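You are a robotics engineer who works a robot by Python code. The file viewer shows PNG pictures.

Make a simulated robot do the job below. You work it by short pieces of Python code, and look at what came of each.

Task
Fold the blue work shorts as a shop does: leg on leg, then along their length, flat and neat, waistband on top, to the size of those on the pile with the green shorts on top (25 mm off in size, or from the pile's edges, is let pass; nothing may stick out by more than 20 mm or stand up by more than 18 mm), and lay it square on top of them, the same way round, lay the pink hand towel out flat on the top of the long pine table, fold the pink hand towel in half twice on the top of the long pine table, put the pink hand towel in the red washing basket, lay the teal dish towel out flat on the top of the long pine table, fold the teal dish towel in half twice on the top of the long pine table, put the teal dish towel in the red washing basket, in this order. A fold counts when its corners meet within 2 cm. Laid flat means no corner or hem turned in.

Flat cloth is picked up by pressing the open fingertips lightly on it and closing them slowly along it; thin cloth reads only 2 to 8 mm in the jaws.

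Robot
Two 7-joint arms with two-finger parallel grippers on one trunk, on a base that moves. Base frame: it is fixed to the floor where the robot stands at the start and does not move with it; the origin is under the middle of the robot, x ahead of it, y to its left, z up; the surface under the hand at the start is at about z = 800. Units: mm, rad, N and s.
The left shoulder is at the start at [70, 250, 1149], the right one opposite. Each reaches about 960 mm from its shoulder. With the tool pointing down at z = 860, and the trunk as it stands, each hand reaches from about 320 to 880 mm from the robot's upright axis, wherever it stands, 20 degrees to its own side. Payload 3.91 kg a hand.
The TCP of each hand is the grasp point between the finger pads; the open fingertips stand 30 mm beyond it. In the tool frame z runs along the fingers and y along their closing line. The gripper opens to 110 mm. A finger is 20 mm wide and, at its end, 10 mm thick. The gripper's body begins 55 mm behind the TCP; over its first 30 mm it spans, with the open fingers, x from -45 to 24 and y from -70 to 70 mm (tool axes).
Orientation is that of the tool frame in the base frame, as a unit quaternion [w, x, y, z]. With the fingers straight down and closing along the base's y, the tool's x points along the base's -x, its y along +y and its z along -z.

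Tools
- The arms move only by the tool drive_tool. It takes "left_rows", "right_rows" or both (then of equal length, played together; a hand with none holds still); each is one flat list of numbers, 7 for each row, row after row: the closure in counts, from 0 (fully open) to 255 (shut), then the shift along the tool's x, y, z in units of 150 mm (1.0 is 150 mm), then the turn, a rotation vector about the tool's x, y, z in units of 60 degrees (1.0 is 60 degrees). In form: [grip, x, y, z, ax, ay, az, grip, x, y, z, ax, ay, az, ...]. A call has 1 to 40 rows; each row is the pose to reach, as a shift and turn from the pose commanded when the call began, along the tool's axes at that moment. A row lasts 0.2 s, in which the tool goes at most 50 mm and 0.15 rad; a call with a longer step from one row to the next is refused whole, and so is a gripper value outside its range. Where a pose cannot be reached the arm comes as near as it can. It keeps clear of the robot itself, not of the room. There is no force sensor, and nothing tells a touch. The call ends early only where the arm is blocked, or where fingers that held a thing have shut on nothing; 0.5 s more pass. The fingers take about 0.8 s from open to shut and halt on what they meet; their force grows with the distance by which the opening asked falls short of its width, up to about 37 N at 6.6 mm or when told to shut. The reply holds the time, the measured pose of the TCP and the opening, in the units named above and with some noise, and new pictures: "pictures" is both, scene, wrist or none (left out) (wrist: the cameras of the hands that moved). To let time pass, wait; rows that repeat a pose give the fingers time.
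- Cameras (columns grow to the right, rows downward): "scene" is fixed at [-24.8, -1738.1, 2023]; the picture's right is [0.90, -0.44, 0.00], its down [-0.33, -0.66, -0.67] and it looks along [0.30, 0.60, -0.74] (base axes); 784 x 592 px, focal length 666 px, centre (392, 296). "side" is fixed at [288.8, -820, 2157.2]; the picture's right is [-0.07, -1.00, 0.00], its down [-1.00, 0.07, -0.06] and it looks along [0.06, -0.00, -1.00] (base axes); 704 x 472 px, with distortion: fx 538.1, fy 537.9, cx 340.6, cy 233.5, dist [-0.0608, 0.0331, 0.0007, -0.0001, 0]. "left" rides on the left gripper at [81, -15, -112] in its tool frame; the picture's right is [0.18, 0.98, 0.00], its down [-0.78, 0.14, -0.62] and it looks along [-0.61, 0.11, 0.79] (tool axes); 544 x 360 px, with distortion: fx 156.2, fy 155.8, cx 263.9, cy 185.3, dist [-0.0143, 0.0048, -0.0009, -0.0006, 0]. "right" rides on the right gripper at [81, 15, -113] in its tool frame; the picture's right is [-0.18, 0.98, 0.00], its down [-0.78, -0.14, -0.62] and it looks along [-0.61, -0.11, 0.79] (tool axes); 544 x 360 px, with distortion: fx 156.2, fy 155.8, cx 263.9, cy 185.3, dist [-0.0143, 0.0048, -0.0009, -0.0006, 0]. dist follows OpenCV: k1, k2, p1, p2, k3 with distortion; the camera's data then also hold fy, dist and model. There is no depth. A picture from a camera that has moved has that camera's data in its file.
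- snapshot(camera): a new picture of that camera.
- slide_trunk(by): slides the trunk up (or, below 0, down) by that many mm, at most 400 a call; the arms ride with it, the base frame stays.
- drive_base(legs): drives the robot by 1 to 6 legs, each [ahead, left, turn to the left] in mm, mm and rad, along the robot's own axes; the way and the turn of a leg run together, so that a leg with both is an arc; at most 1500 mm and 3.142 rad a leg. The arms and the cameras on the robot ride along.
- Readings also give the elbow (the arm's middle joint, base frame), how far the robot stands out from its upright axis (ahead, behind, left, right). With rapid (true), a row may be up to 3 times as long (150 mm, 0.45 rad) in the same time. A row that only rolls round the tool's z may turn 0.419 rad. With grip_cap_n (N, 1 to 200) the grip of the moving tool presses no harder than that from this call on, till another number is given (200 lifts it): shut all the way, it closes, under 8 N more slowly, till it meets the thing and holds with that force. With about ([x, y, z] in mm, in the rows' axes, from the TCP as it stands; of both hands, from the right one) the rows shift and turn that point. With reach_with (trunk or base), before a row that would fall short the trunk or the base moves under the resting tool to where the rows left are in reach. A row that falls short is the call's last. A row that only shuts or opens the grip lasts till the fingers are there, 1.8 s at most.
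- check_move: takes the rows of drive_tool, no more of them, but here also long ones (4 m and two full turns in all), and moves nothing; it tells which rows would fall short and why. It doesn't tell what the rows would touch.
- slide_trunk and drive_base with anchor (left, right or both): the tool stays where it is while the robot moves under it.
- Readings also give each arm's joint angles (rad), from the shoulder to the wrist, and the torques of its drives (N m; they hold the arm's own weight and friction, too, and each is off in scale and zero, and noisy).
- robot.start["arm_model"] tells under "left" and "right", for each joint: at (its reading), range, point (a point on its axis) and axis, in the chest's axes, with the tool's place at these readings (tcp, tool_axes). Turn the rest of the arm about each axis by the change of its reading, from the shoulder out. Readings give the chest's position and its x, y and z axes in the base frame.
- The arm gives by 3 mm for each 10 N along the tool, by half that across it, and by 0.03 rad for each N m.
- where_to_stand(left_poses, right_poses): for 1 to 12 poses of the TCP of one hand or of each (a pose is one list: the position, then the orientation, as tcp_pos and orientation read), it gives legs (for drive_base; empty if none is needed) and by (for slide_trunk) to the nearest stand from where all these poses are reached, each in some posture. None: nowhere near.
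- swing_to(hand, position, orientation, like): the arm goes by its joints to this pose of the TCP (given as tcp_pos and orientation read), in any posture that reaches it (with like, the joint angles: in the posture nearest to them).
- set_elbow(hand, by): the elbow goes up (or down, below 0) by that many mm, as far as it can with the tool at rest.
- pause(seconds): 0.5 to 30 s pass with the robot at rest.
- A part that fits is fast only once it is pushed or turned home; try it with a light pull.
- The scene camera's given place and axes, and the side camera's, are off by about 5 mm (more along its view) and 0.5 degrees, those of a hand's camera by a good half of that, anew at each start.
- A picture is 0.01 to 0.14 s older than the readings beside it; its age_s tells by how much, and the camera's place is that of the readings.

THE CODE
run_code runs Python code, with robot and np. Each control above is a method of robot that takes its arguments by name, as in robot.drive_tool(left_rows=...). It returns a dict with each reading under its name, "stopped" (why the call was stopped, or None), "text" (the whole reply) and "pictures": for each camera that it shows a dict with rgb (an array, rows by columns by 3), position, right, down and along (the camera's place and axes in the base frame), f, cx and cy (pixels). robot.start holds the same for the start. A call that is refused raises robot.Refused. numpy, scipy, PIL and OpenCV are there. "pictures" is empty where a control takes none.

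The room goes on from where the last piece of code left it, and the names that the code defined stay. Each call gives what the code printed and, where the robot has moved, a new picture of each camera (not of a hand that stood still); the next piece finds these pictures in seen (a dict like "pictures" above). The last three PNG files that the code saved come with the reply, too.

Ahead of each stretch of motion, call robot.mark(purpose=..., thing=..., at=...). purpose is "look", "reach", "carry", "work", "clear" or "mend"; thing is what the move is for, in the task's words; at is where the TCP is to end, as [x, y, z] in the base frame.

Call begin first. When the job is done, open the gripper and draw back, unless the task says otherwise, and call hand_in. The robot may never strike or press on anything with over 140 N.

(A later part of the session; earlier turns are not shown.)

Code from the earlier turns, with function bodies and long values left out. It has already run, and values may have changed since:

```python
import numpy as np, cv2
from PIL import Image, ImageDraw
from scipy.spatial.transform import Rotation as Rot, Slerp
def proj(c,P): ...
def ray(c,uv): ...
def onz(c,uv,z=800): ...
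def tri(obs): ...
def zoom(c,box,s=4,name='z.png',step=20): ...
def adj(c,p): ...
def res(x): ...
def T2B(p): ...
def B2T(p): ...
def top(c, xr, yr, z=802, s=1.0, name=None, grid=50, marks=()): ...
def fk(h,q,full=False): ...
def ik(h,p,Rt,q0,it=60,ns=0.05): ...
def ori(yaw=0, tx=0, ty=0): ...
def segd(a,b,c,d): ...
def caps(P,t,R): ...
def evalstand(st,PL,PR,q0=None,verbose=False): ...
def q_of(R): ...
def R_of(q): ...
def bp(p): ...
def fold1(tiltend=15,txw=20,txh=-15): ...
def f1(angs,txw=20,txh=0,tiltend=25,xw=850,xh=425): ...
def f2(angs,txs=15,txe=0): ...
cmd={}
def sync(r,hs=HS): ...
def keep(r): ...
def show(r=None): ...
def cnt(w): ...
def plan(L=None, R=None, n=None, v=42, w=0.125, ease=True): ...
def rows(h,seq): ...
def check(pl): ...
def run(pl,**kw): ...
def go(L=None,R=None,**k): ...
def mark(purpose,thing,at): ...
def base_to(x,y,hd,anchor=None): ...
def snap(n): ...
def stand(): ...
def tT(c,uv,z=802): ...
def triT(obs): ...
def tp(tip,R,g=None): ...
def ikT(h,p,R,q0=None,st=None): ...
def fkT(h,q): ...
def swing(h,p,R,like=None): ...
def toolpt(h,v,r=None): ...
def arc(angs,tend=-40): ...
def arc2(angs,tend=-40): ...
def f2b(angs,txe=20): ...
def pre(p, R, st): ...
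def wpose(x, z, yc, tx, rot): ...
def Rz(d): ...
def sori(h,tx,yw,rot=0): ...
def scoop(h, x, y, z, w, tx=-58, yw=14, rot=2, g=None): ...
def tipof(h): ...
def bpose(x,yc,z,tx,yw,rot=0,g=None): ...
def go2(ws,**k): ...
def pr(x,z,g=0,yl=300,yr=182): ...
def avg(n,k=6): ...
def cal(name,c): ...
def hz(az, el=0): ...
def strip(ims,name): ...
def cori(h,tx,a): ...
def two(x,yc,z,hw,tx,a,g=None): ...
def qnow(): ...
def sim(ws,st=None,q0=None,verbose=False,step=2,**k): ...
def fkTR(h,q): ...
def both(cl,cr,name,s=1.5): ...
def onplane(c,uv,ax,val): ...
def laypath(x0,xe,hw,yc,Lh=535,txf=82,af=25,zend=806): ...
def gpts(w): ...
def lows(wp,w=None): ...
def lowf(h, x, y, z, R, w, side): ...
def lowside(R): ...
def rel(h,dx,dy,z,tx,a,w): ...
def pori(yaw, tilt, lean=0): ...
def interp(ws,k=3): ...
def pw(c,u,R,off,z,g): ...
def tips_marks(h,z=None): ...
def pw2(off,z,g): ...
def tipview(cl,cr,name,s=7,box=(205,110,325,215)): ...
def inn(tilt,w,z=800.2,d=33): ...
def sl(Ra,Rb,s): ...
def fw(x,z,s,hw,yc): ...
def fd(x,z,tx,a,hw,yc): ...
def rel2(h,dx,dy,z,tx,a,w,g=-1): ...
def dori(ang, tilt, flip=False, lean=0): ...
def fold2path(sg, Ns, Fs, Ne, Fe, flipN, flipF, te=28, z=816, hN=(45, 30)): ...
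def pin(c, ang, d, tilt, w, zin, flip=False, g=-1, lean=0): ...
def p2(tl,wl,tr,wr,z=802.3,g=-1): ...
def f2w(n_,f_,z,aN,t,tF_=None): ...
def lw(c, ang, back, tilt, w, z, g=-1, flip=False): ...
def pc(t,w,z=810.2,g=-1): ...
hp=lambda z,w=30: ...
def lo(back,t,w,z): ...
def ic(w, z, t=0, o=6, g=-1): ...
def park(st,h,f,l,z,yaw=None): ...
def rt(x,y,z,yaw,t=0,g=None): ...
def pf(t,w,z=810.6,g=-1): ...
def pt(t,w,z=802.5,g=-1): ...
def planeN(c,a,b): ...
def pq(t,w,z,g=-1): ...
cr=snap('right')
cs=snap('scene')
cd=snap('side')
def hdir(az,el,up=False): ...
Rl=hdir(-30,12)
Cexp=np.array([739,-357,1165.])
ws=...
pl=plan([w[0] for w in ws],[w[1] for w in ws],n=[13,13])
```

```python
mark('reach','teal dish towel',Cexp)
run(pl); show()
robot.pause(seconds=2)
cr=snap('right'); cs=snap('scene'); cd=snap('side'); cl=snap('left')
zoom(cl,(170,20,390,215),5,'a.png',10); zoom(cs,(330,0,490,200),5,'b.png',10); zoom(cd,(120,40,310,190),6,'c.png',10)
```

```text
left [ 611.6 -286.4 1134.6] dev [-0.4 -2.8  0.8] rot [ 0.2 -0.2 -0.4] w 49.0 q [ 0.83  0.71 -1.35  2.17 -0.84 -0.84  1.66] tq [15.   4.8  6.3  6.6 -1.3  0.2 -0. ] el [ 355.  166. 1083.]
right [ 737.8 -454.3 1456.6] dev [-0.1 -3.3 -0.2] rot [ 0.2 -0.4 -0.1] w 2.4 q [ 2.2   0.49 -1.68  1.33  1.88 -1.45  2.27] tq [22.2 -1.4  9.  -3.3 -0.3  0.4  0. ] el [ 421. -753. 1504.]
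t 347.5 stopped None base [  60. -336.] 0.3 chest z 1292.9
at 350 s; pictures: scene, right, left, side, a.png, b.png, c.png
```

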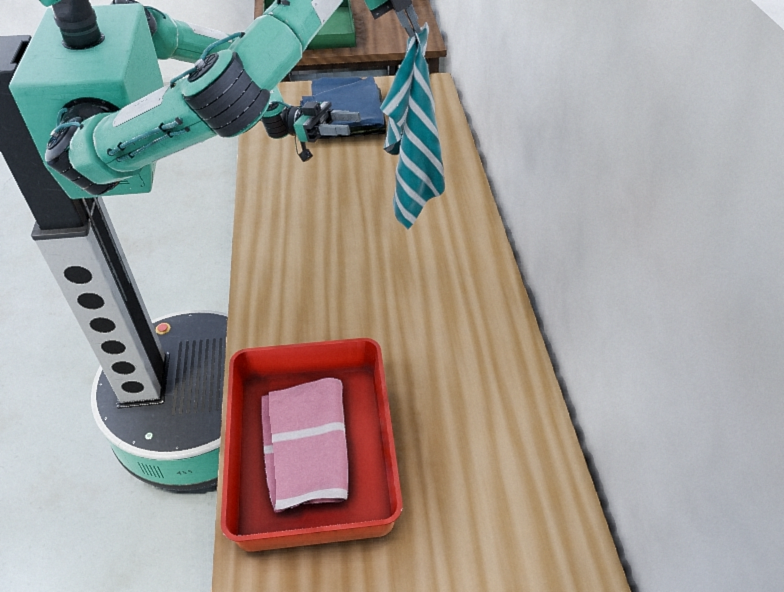

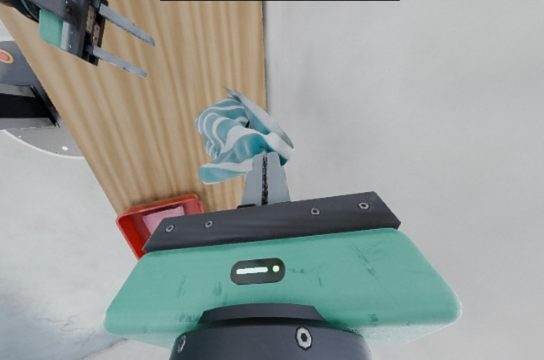

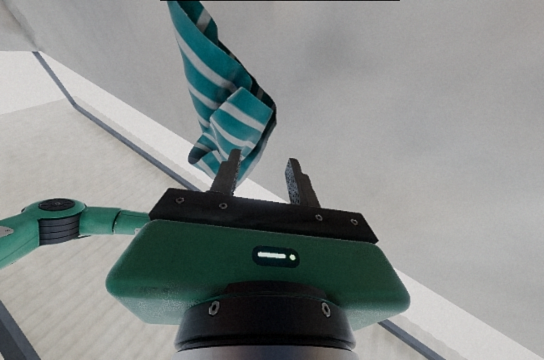

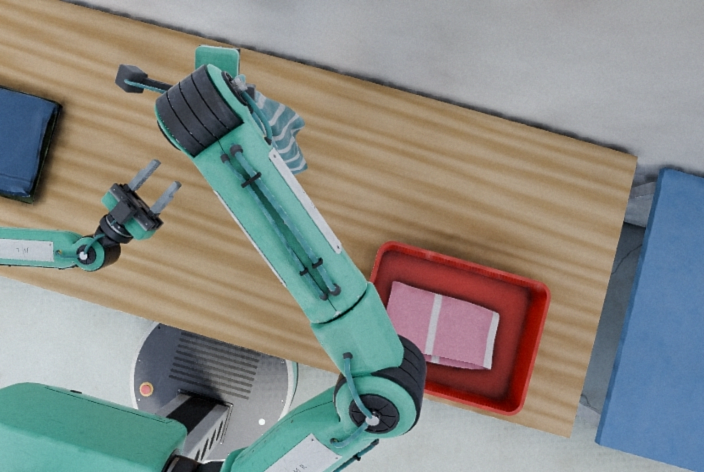

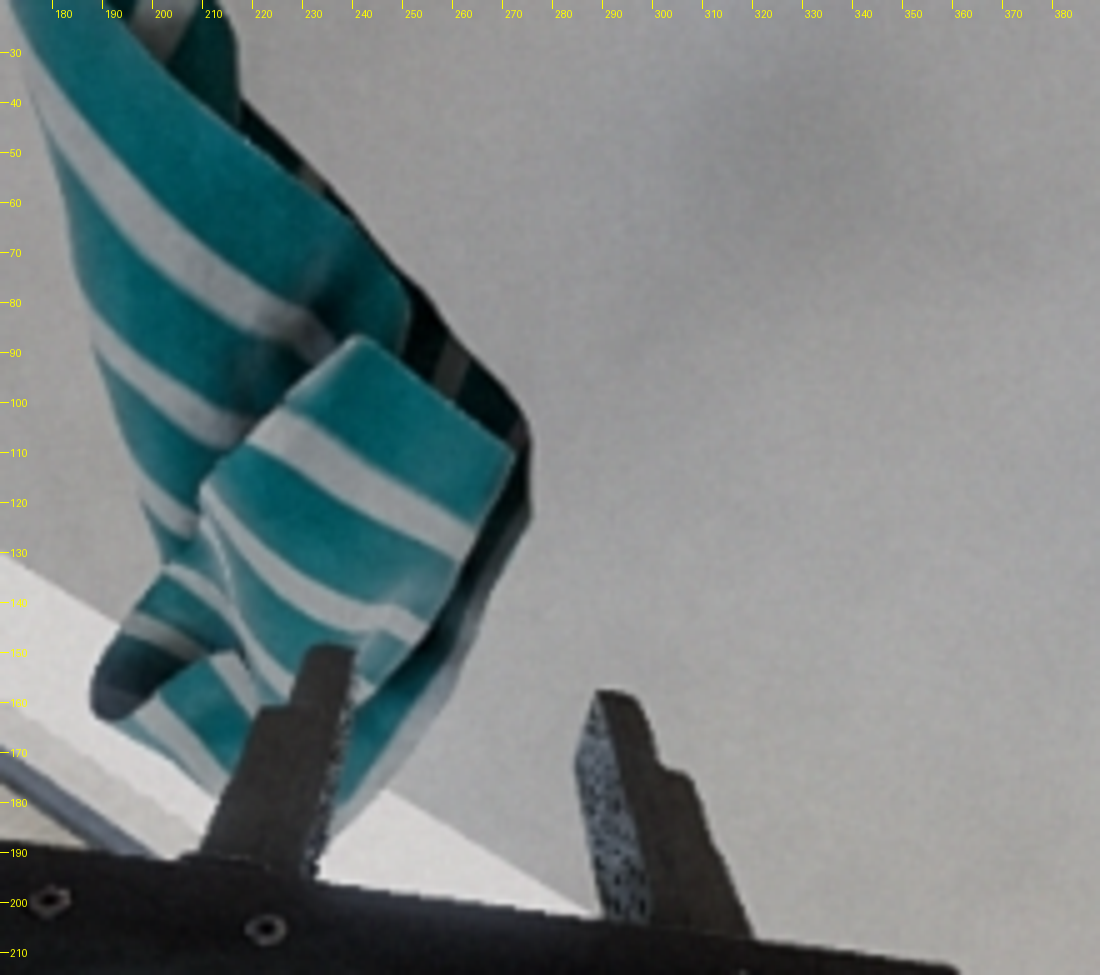

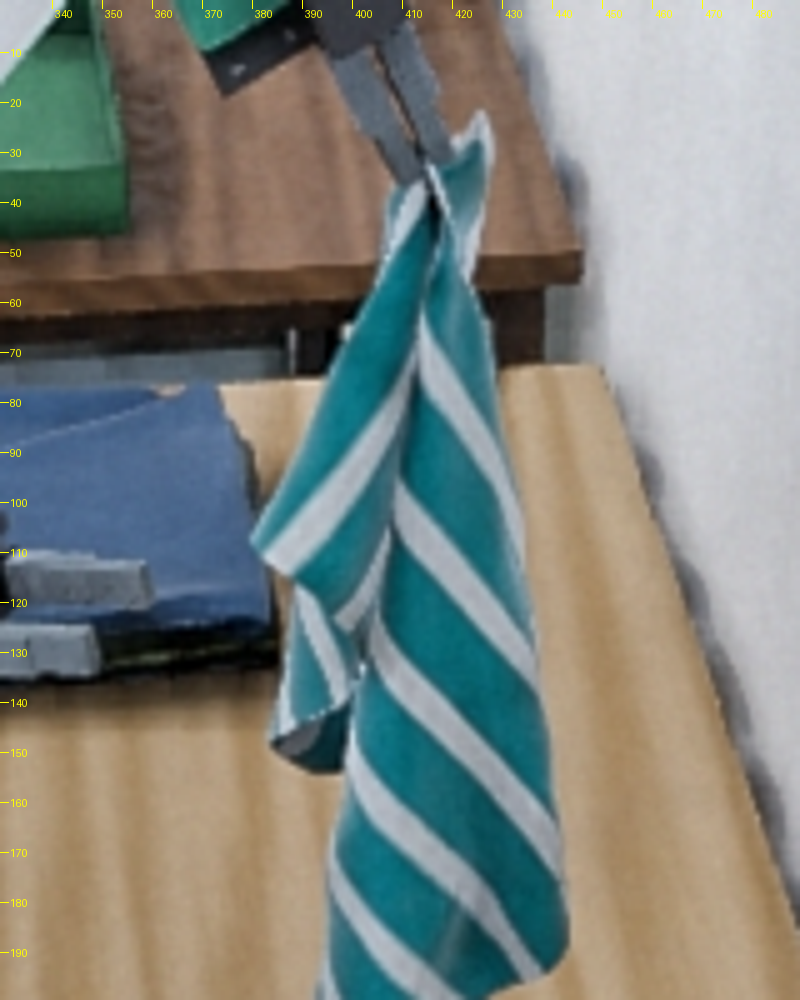

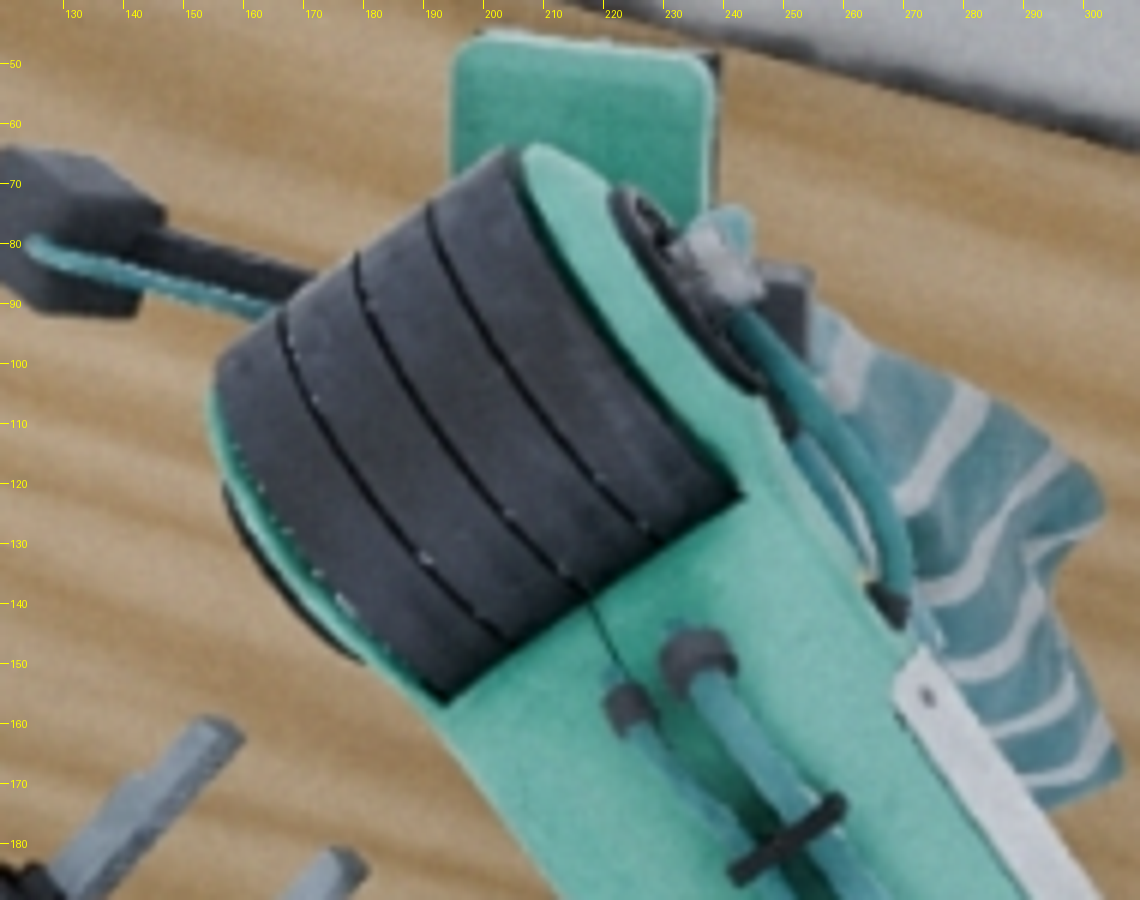

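```python
import inspect,time
show()
```

```text
left [ 611.6 -286.4 1134.6] dev [-0.4 -2.8  0.8] rot [ 0.2 -0.2 -0.4] w 49.0 q [ 0.83  0.71 -1.35  2.17 -0.84 -0.84  1.66] tq [15.   4.8  6.3  6.6 -1.3  0.2 -0. ] el [ 355.  166. 1083.]
right [ 737.8 -454.3 1456.6] dev [-0.1 -3.3 -0.2] rot [ 0.2 -0.4 -0.1] w 2.4 q [ 2.2   0.49 -1.68  1.33  1.88 -1.45  2.27] tq [22.2 -1.4  9.  -3.3 -0.3  0.4  0. ] el [ 421. -753. 1504.]
t 347.5 stopped None base [  60. -336.] 0.3 chest z 1292.9
at 350 s; pictures: none, as the robot has not moved
```

```python
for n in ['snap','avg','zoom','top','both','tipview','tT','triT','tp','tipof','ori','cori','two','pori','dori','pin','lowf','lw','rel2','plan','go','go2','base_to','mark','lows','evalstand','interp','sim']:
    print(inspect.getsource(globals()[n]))
cl=avg('left',4);cr=avg('right',4);cs=avg('scene',4);cd=avg('side',4)
both(cl,cr,'a.png',s=1.5)
zoom(cs,(330,60,500,260),5,'b.png')
zoom(cd,(200,60,420,260),4,'c.png')
```

```text
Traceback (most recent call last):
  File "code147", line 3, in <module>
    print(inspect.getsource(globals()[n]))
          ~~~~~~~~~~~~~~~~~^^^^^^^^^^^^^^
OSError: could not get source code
at 350 s; pictures: none, as the robot has not moved
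```

```python
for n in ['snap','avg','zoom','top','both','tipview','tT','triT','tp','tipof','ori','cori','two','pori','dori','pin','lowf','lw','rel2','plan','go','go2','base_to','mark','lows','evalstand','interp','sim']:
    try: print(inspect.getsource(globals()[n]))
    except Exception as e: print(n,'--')
cl=avg('left',4);cr=avg('right',4);cs=avg('scene',4);cd=avg('side',4)
both(cl,cr,'a.png',s=1.5)
zoom(cs,(330,60,500,260),5,'b.png')
zoom(cd,(200,60,420,260),4,'c.png')
```

```text
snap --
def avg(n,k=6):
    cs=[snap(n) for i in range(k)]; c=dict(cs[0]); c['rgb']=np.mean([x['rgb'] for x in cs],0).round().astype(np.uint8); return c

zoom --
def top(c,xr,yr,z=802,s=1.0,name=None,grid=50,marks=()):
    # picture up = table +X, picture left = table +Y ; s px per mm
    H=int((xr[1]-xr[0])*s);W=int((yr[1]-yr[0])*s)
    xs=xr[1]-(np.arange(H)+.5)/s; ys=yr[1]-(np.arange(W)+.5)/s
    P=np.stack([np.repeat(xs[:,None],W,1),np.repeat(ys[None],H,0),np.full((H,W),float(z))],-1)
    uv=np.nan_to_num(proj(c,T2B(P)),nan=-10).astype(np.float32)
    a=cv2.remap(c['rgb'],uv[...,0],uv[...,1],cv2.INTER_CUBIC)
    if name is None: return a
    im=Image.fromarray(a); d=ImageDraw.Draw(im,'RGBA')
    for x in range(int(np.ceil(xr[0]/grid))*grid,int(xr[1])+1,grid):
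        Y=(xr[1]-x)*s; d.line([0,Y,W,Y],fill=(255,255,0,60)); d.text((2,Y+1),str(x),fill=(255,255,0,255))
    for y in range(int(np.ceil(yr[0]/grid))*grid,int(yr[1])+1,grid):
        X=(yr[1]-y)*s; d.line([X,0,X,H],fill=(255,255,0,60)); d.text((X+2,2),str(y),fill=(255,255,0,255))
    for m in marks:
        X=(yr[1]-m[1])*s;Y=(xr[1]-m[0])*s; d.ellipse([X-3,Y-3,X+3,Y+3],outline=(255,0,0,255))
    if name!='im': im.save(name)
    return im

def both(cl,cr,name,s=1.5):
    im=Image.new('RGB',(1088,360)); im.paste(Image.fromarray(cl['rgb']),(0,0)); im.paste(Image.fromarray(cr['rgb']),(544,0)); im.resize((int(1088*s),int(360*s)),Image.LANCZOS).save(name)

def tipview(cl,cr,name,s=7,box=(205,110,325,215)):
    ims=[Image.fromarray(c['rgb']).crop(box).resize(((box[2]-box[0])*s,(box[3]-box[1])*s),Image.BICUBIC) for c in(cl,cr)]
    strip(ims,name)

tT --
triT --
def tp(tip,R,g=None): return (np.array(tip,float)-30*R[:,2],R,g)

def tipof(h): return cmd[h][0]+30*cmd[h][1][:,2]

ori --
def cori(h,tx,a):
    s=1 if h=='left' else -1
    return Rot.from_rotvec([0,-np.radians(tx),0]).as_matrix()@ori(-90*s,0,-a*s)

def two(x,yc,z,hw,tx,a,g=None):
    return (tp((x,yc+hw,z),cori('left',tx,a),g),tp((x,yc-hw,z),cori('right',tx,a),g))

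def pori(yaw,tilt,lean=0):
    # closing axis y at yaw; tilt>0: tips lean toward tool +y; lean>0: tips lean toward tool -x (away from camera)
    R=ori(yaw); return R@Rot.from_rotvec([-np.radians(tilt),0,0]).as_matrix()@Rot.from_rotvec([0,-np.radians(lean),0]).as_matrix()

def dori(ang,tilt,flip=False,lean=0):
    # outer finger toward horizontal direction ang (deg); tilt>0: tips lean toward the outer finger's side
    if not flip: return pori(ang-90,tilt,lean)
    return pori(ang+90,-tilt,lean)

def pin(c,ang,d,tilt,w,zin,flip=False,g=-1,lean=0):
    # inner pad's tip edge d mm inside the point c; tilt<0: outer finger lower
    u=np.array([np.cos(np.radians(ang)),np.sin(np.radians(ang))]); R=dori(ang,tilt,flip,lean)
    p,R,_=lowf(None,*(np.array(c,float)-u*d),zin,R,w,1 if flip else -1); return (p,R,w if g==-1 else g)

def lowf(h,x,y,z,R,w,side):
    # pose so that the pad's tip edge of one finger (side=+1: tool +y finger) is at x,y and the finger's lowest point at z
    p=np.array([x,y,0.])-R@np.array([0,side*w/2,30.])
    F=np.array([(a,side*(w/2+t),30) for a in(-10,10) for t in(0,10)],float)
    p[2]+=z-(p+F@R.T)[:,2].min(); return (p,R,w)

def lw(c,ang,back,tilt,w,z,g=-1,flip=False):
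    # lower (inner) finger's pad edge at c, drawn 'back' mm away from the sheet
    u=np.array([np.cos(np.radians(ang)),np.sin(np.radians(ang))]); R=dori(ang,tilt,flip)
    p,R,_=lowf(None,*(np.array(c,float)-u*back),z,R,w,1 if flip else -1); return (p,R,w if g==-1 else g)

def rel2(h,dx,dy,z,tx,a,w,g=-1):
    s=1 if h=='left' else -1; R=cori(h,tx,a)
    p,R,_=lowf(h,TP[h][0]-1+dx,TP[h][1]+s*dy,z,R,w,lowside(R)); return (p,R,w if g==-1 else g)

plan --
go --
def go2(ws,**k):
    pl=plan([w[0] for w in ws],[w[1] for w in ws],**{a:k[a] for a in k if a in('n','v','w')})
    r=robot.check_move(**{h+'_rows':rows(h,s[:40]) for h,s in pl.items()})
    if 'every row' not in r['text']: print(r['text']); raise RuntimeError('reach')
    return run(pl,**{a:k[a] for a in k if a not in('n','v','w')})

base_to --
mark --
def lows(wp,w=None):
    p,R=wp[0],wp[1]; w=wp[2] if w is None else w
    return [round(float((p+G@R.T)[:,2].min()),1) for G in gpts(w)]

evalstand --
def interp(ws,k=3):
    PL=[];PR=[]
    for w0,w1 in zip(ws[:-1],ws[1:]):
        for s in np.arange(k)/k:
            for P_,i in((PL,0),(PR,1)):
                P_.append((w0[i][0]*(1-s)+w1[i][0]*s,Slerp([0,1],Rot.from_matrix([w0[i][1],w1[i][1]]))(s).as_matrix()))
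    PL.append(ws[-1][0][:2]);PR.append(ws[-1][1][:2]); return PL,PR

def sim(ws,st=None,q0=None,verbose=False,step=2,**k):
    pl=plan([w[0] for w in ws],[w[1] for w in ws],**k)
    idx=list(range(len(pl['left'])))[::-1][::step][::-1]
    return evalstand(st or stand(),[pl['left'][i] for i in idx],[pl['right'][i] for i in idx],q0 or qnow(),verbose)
at 350 s; pictures: a.png, b.png, c.png
```

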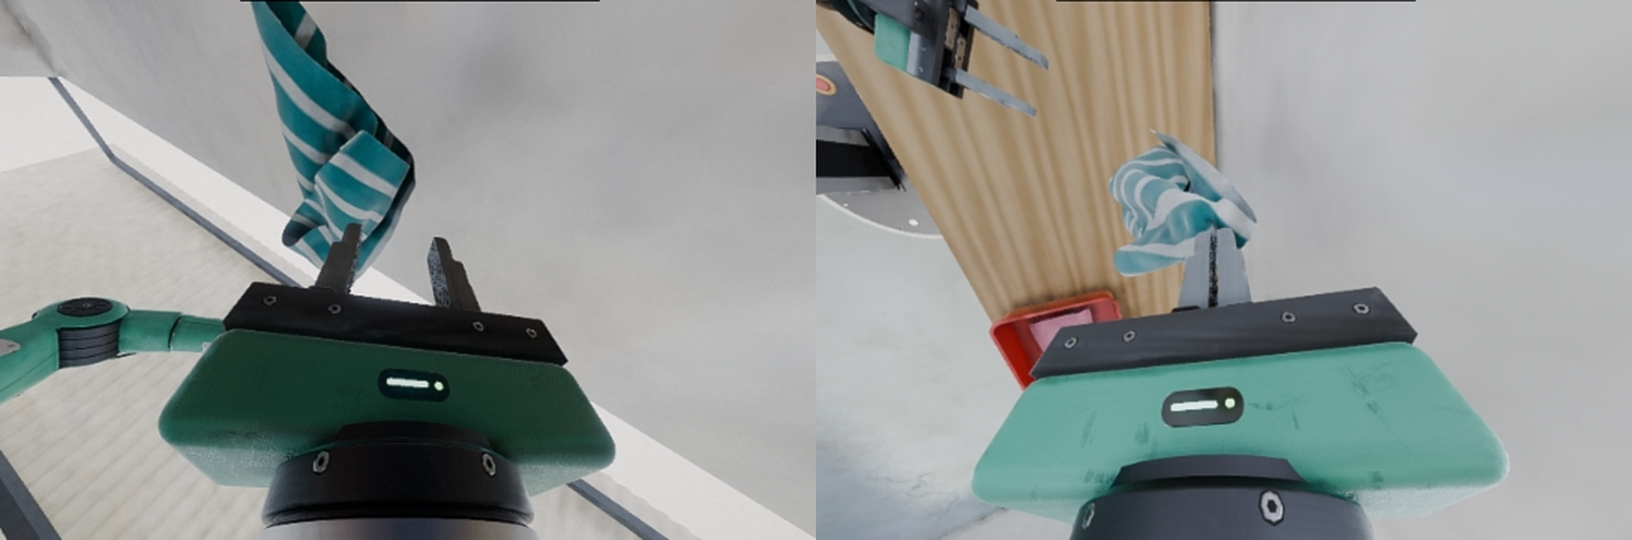

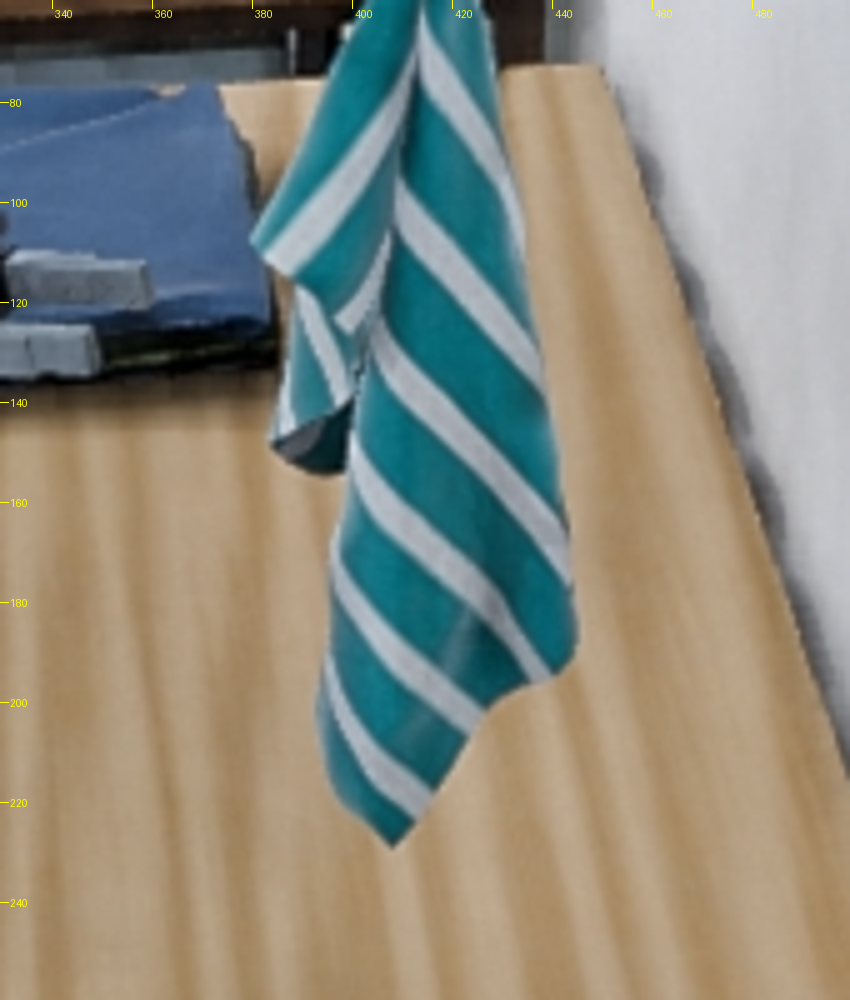

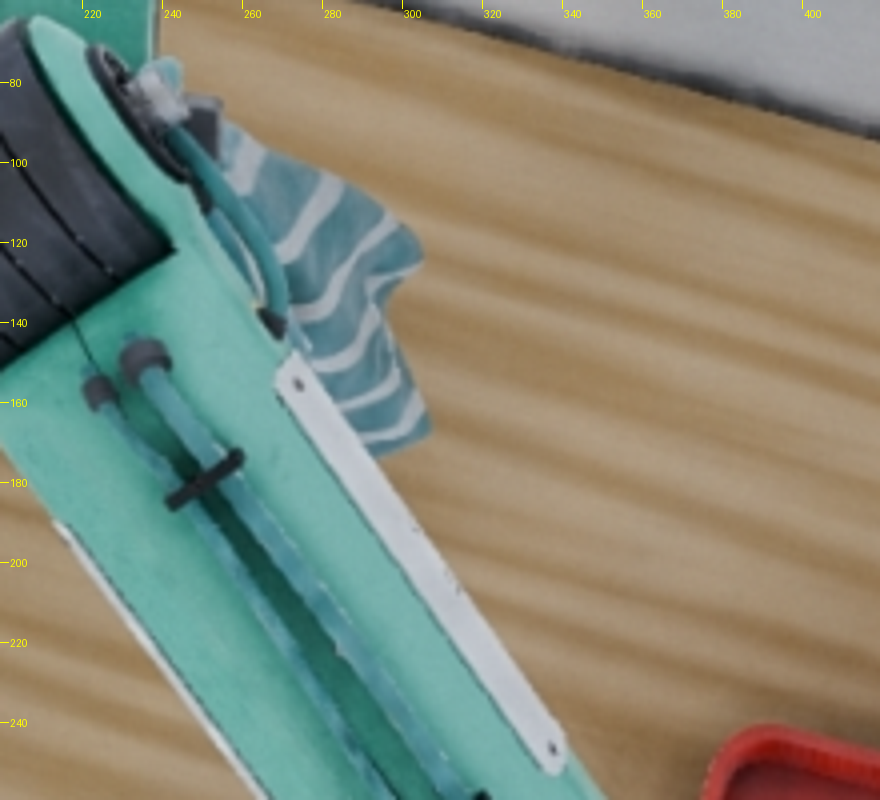

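```python
zoom(cl,(160,0,320,190),6,'a.png')
zoom(cr,(180,70,310,200),7,'b.png')
print(triT([(cs,(408,229)),(cd,(307,167))]))
print(triT([(cl,(241,87)),(cr,(226,88))]))
print(triT([(cl,(272,110)),(cr,(226,88))]))
print(triT([(cl,(241,87)),(cs,(380,108))]))
print(triT([(cl,(241,87)),(cs,(384,147))]))
```

```text
(array([ 735.2, -542.5, 1011.9]), [array([ 0.3, -0. ]), array([-0.1,  0.3])])
(array([ 761.8, -380.1, 1132. ]), [array([23.5, 10.1]), array([-7. , 15.7])])
(array([ 775.8, -358.3, 1152.9]), [array([5. , 2.4]), array([-1. ,  4.5])])
(array([ 695.9, -350.7, 1146.3]), [array([14.2, 40.4]), array([ 0.7, 22.7])])
(array([ 700.1, -377.3, 1111.7]), [array([2.4, 5.7]), array([-0.,  3.])])
at 350 s; pictures: a.png, b.png
```

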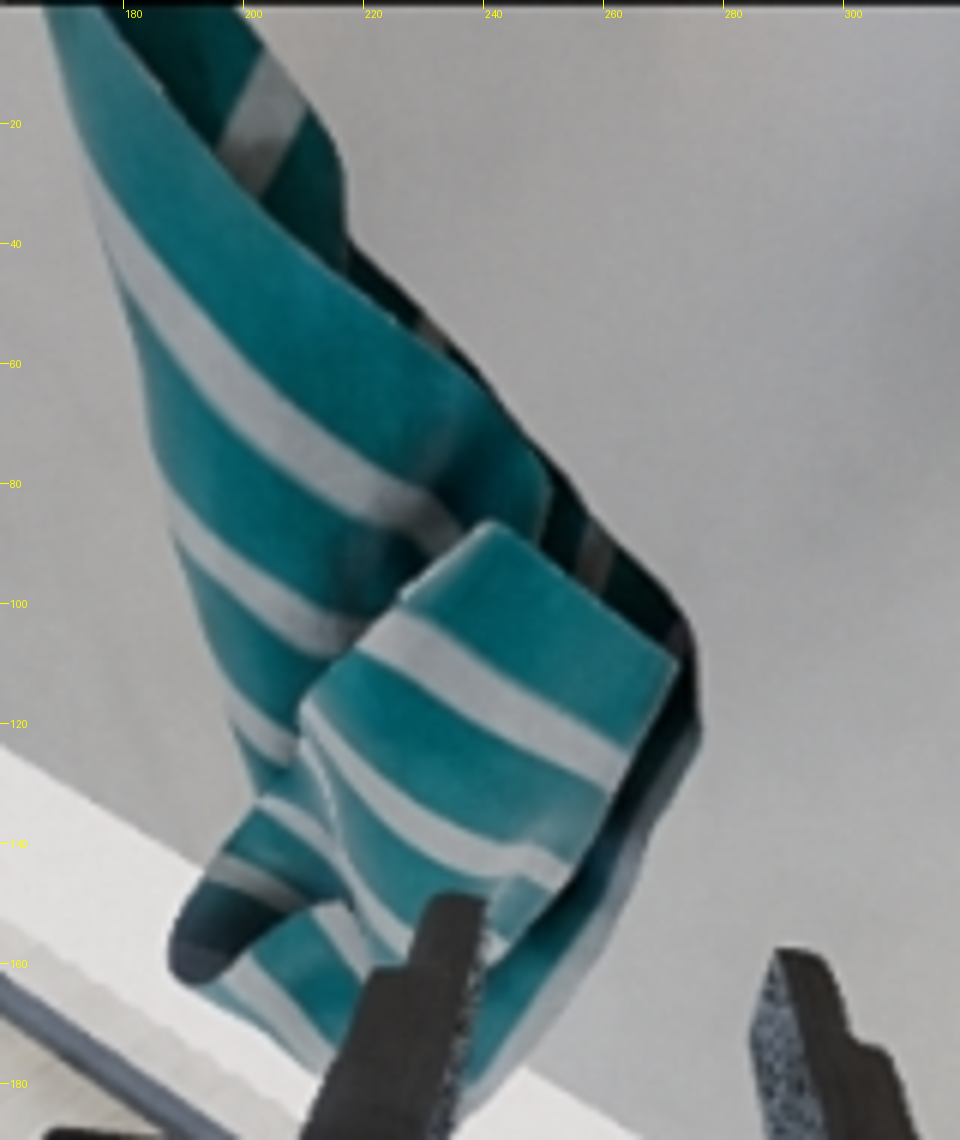

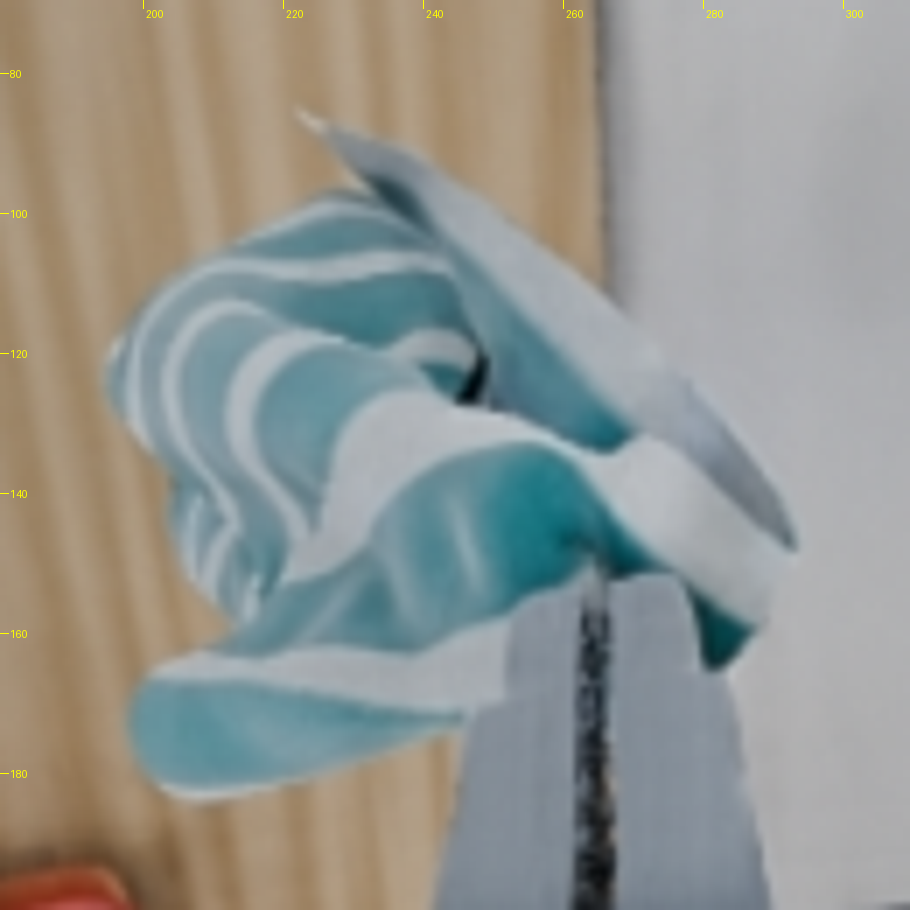

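```python
def rayT(c,uv):
    o=B2T(np.array(c['position'],float)); p=tT(c,uv,z=o[2]+(-100 if tT(c,uv,z=o[2]-100) is not None else 100)); 
    d=np.array(p,float)-o
    if len(d)==2: d=np.r_[d,-100]
    d/=np.linalg.norm(d)
    al=B2T(np.array(c['along'],float))
    if d@al<0: d=-d
    return o,d
print(tT(cl,(272,110),z=1200), B2T(np.array(cl['position'],float)))
def epi(c0,uvs,c1,box,s,name,ds=range(100,420,20)):
    im=Image.fromarray(c1['rgb']).crop(box).resize(((box[2]-box[0])*s,(box[3]-box[1])*s),Image.BICUBIC); d=ImageDraw.Draw(im)
    cols=['red','yellow','blue','magenta','lime','orange']
    for k,uv in enumerate(uvs):
        o,dd=rayT(c0,uv)
        for t in ds:
            u=proj(c1,T2B((o+dd*t)[None]))[0]
            X=(u[0]+.5-box[0])*s;Y=(u[1]+.5-box[1])*s
            d.ellipse([X-2,Y-2,X+2,Y+2],fill=cols[k%6]); d.text((X+3,Y+2),str(t),fill=cols[k%6])
    im.save(name)
uvs=[(272,110),(241,87),(263,128),(254,145),(210,117),(189,158)]
for uv in uvs:
    o,d=rayT(cl,uv); print(uv,[np.round(o+d*t) for t in(180,220,260)])
epi(cl,uvs,cr,(170,60,310,200),7,'a.png')
epi(cl,uvs,cs,(350,60,470,200),7,'b.png')
```

```text
[ 874.51879776 -415.15018873 1200.        ] [ 523.46796135 -250.0197461  1031.9       ]
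(272, 110) [array([ 673., -320., 1103.]), array([ 706., -336., 1119.]), array([ 739., -352., 1135.])]
(241, 87) [array([ 660., -352., 1090.]), array([ 691., -375., 1102.]), array([ 721., -397., 1115.])]
(263, 128) [array([ 663., -322., 1121.]), array([ 694., -338., 1140.]), array([ 725., -353., 1160.])]
(254, 145) [array([ 650., -322., 1137.]), array([ 679., -339., 1160.]), array([ 707., -355., 1184.])]
(210, 117) [array([ 631., -367., 1117.]), array([ 655., -393., 1135.]), array([ 679., -419., 1154.])]
(189, 158) [array([ 597., -366., 1149.]), array([ 614., -391., 1175.]), array([ 630., -417., 1200.])]
at 350 s; pictures: a.png, b.png
```

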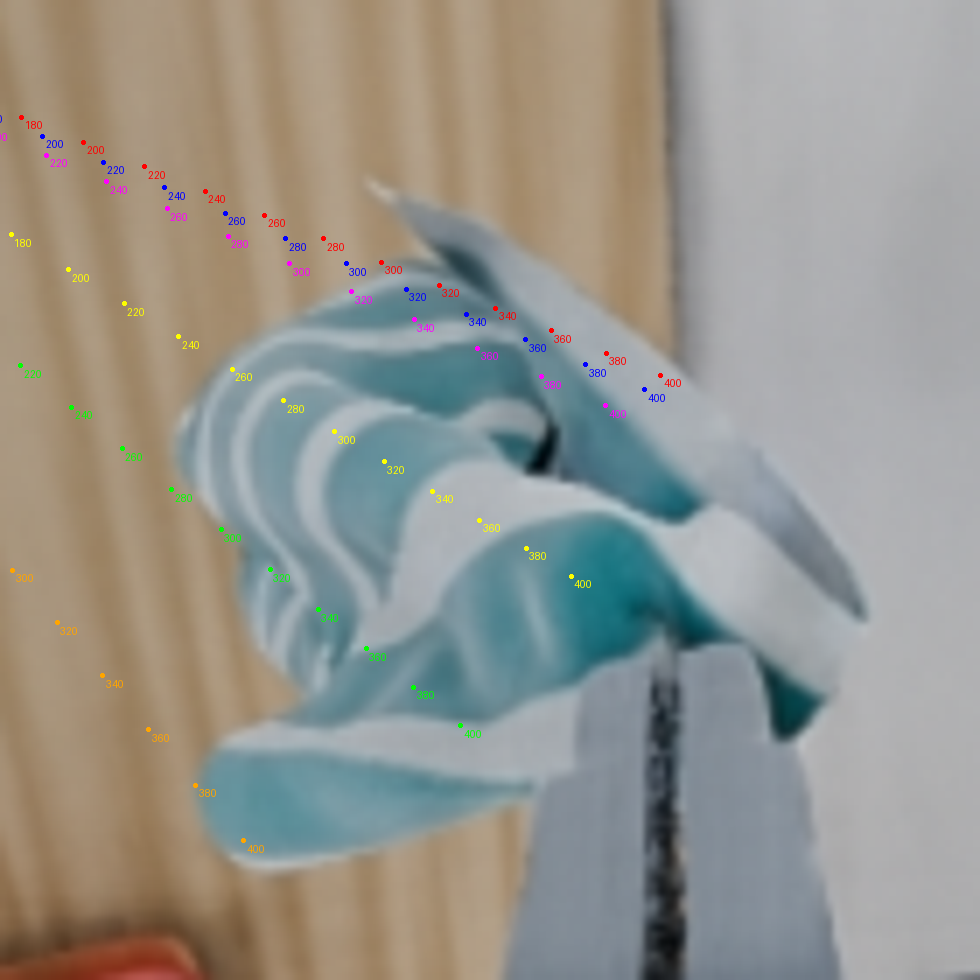

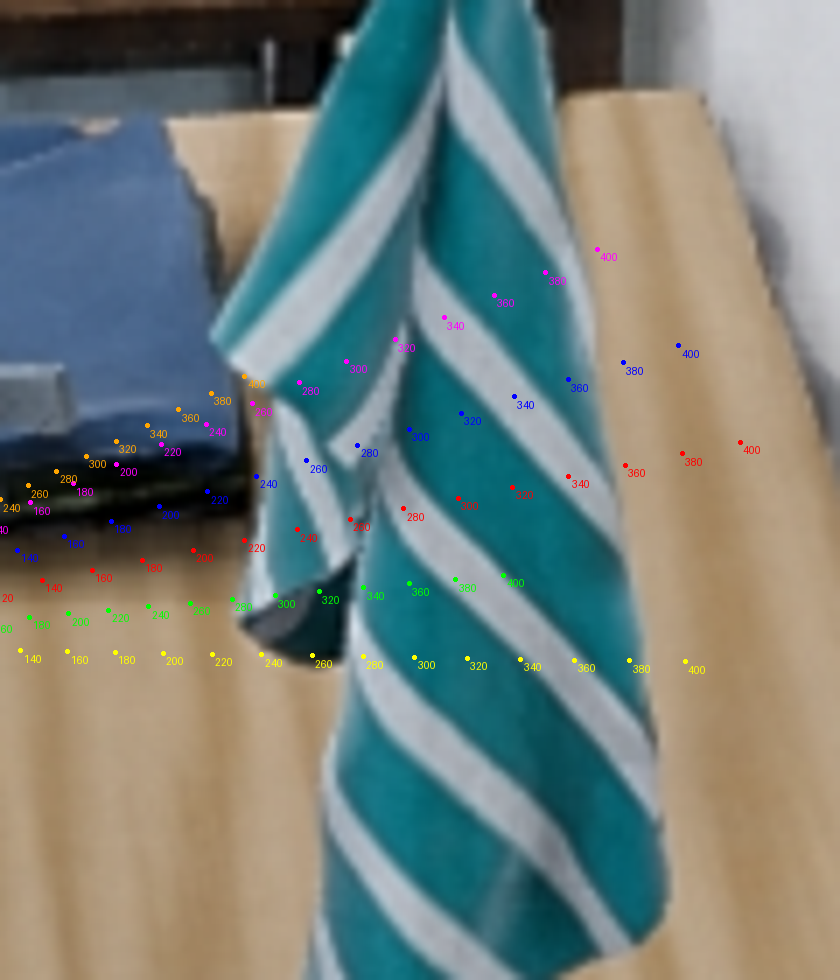

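```python
zoom(cs,(380,150,460,240),11,'a.png',step=10)
zoom(cd,(265,100,325,185),11,'b.png',step=10)
zoom(cs,(340,0,480,130),7,'c.png')
am=robot.start['arm_model']
print([j['range'] for j in am['left']['joints']] if 'joints' in am['left'] else am['left'].keys())
```

```text
dict_keys(['at', 'range', 'point', 'axis', 'slides', 'tcp', 'tool_axes'])
at 350 s; pictures: a.png, b.png, c.png
```

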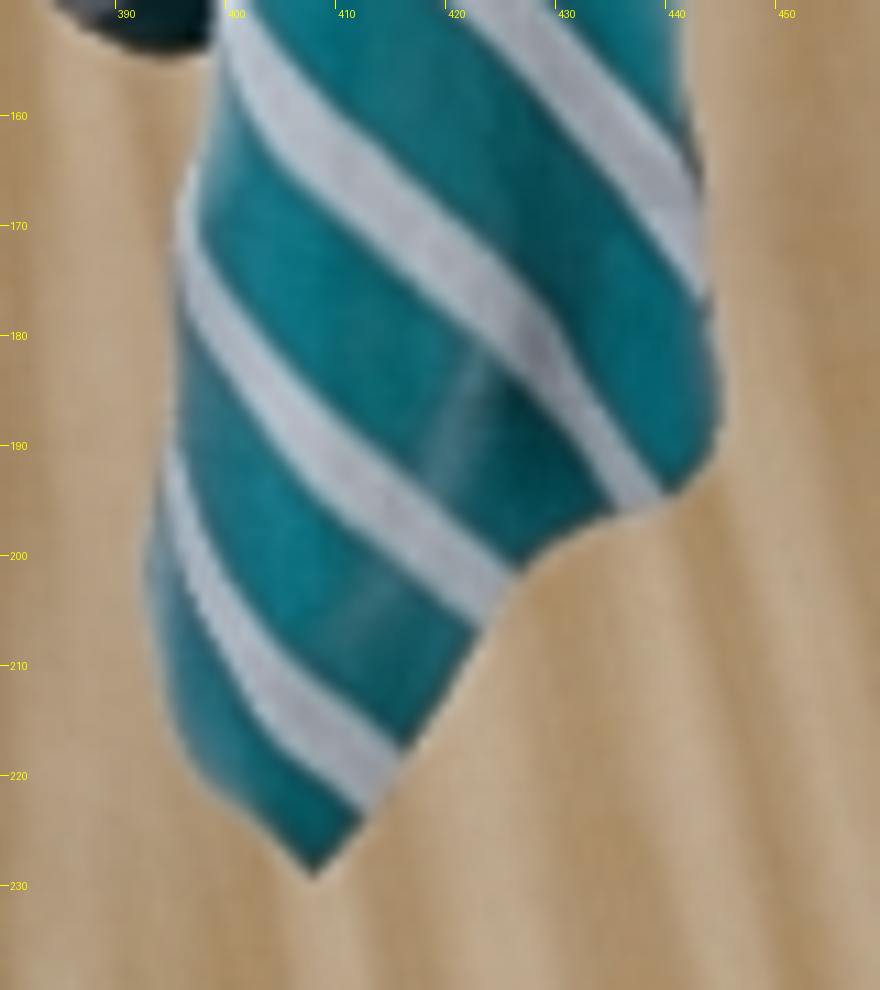

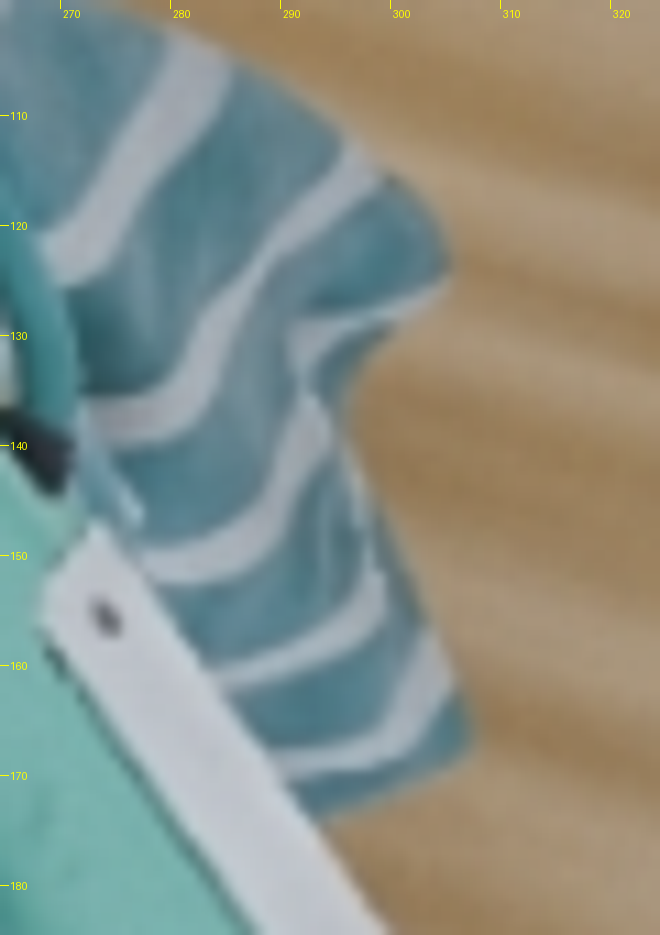

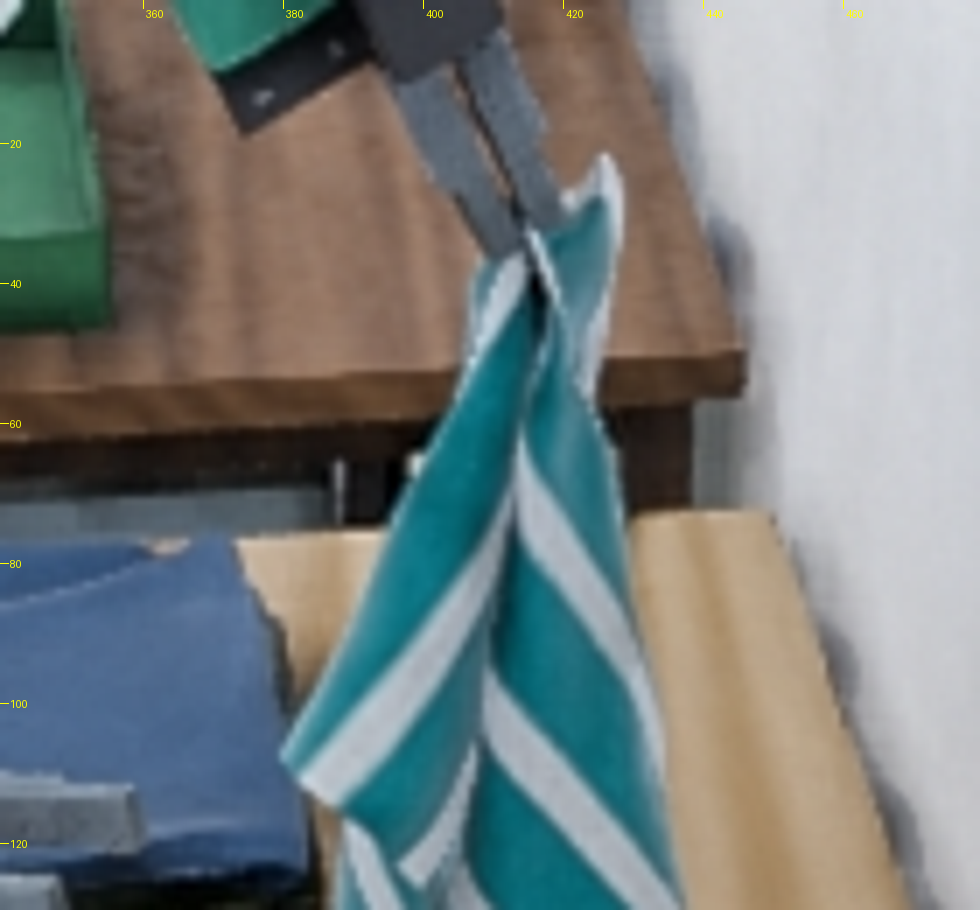

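```python
print(np.round(am['left']['range'],2))
A=np.array([717,-394,1113.]); AB=np.array([59,24,40.]);AC=np.array([-24,-40,52.])
def nz(v): v=np.array(v,float); return v/np.linalg.norm(v)
def cframe(eside,etop,a):
    # tool z in the cloth plane, a deg from the side edge; camera (+x) on the side edge's side
    es=nz(eside); et=nz(etop-es*(np.array(etop,float)@es))
    z=es*np.cos(np.radians(a))+et*np.sin(np.radians(a)); x=es*np.sin(np.radians(a))-et*np.cos(np.radians(a))
    return np.stack([x,np.cross(z,x),z],1)
cur=lambda h:(cmd[h][0].copy(),cmd[h][1].copy(),None)
Rr=cmd['right'][1].copy(); G0=tipof('right')
for psi in(0,-20,-40):
  for a in(25,35):
    Z=Rot.from_euler('z',psi,degrees=True).as_matrix()
    G1=G0+np.array([0,0,90.]); A1=G1+Z@(A-G0); Rg=Z@cframe(AB,AC,a)
    ws=[(tp(A1-60*Rg[:,2],Rg,50),tp(G1,Z@Rr)),(tp(A1+22*Rg[:,2],Rg,50),tp(G1,Z@Rr))]
    print(psi,a,np.round(Rg[:,2],2),np.round(Rg[:,0],2)); print(sim(ws,verbose=(a==35),step=4))
```

```text
[[-1.15  2.97]
 [-0.4   2.57]
 [-2.57  2.57]
 [ 0.03  2.51]
 [-2.86  2.86]
 [-2.01  2.01]
 [-3.    3.  ]]
0 25 [0.58 0.05 0.81] [ 0.6   0.64 -0.48]
(0, 376, np.float64(0.35), 179)
0 35 [ 0.47 -0.06  0.88] [ 0.7   0.64 -0.33]
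 l e0 [ 0.58  0.48 -1.17  2.03 -1.18 -0.87  1.43] el[331.  85. 994.] r e0 [ 2.16  0.44 -1.55  1.21  1.82 -1.57  2.24] el[ 435. -734. 1501.] 376
 l e0 [ 0.6   0.28 -1.21  1.73 -1.63 -1.06  1.41] el[351.   9. 976.] r e0 [ 2.2   0.39 -1.53  1.11  1.84 -1.62  2.19] el[ 433. -717. 1516.] 376
 l e0 [ 0.73  0.14 -1.29  1.38 -1.91 -1.32  1.37] el[ 395.  -45. 1000.] r e0 [ 2.21  0.37 -1.52  1.05  1.84 -1.65  2.16] el[ 431. -707. 1523.] 376
 l e0 [ 0.89  0.1  -1.28  1.29 -1.86 -1.31  1.32] el[ 439.  -62. 1046.] r e0 [ 2.21  0.37 -1.52  1.05  1.84 -1.65  2.16] el[ 431. -707. 1524.] 376
(0, 376, np.float64(0.36), 182)
-20 25 [ 0.57 -0.15  0.81] [ 0.79  0.39 -0.48]
(0, 376, np.float64(0.33), 193)
-20 35 [ 0.42 -0.21  0.88] [ 0.87  0.36 -0.33]
 l e0 [ 0.59  0.61 -1.12  2.11 -0.97 -0.73  1.53] el[ 321.  132. 1018.] r e0 [ 2.14  0.46 -1.56  1.27  1.8  -1.54  2.3 ] el[ 437. -742. 1493.] 376
 l e0 [ 0.57  0.4  -1.12  1.81 -1.64 -0.84  1.7 ] el[335.  57. 983.] r e0 [ 2.21  0.39 -1.57  1.14  1.8  -1.62  2.38] el[ 430. -714. 1521.] 376
 l e0 [ 0.82  0.27 -1.37  1.4  -1.9  -1.25  1.75] el[ 413.    4. 1029.] r e0 [ 2.26  0.33 -1.6   1.07  1.78 -1.67  2.48] el[ 425. -693. 1538.] 376
 l e0 [ 0.98  0.18 -1.38  1.27 -1.87 -1.26  1.72] el[ 458.  -32. 1076.] r e0 [ 2.26  0.32 -1.61  1.06  1.78 -1.68  2.51] el[ 424. -690. 1541.] 376
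(0, 376, np.float64(0.33), 196)
-40 25 [ 0.48 -0.33  0.81] [ 0.87  0.1  -0.48]
(0, 376, np.float64(0.19), 219)
-40 35 [ 0.32 -0.35  0.88] [ 0.94  0.04 -0.33]
 l e0 [ 0.76  0.53 -1.29  1.79 -1.58 -0.87  1.99] el[ 373.  101. 1038.] r e0 [ 2.24  0.37 -1.64  1.16  1.8  -1.61  2.52] el[ 426. -708. 1531.] 376
 l e0 [ 0.96  0.31 -1.51  1.31 -1.91 -1.28  2.17] el[ 442.   22. 1072.] r e0 [ 2.3   0.27 -1.7   1.03  1.77 -1.71  2.75] el[ 419. -669. 1555.] 376
 l e0 [ 1.1   0.19 -1.52  1.15 -1.9  -1.3   2.17] el[ 480.  -26. 1116.] r e0 [ 2.31  0.25 -1.72  1.01  1.77 -1.73  2.82] el[ 418. -660. 1559.] 376
(0, 376, np.float64(0.19), 247)
at 350 s; pictures: none, as the robot has not moved
```

```python
G1=G0+np.array([0,0,90.]); A1=A+np.array([0,0,90.]); Rg=cframe(AB,AC,33)
mark('reach','teal dish towel',A1-8*Rg[:,2])
go2([(tp(A1-55*Rg[:,2],Rg,56),tp(G1,Rr))],n=11)
show()
cl=avg('left',3);cr=avg('right',3);cs=avg('scene',3);cd=avg('side',3)
zoom(cl,(170,40,360,220),5,'a.png')
zoom(cs,(330,20,470,200),6,'b.png')
print(proj(cl,T2B(A1[None])),proj(cs,T2B(A1[None])))
```

```text
left [ 675.1 -393.2 1129.3] dev [ 0.2 -2.1  0.1] rot [-0.  -0.1 -0.2] w 54.9 q [ 0.86  0.12 -1.44  1.3  -1.81 -1.48  1.29] tq [22.  -3.7  6.2  6.8 -0.8  0.2 -0.2] el [ 426.  -55. 1034.]
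right [ 738.  -452.6 1545.8] dev [ 0.1 -1.5 -1. ] rot [ 0.  -0.1 -0. ] w 2.4 q [ 2.28  0.38 -1.63  1.07  1.93 -1.6   2.16] tq [22.2 -1.2  7.5 -2.6 -0.4  0.4  0. ] el [ 416. -710. 1539.]
t 353.5 stopped None base [  60. -336.] 0.3 chest z 1293.3
[[263.99503217 142.16283686]] [[392.25998926 119.14558507]]
at 354 s; pictures: scene, right, left, side, a.png, b.png
```

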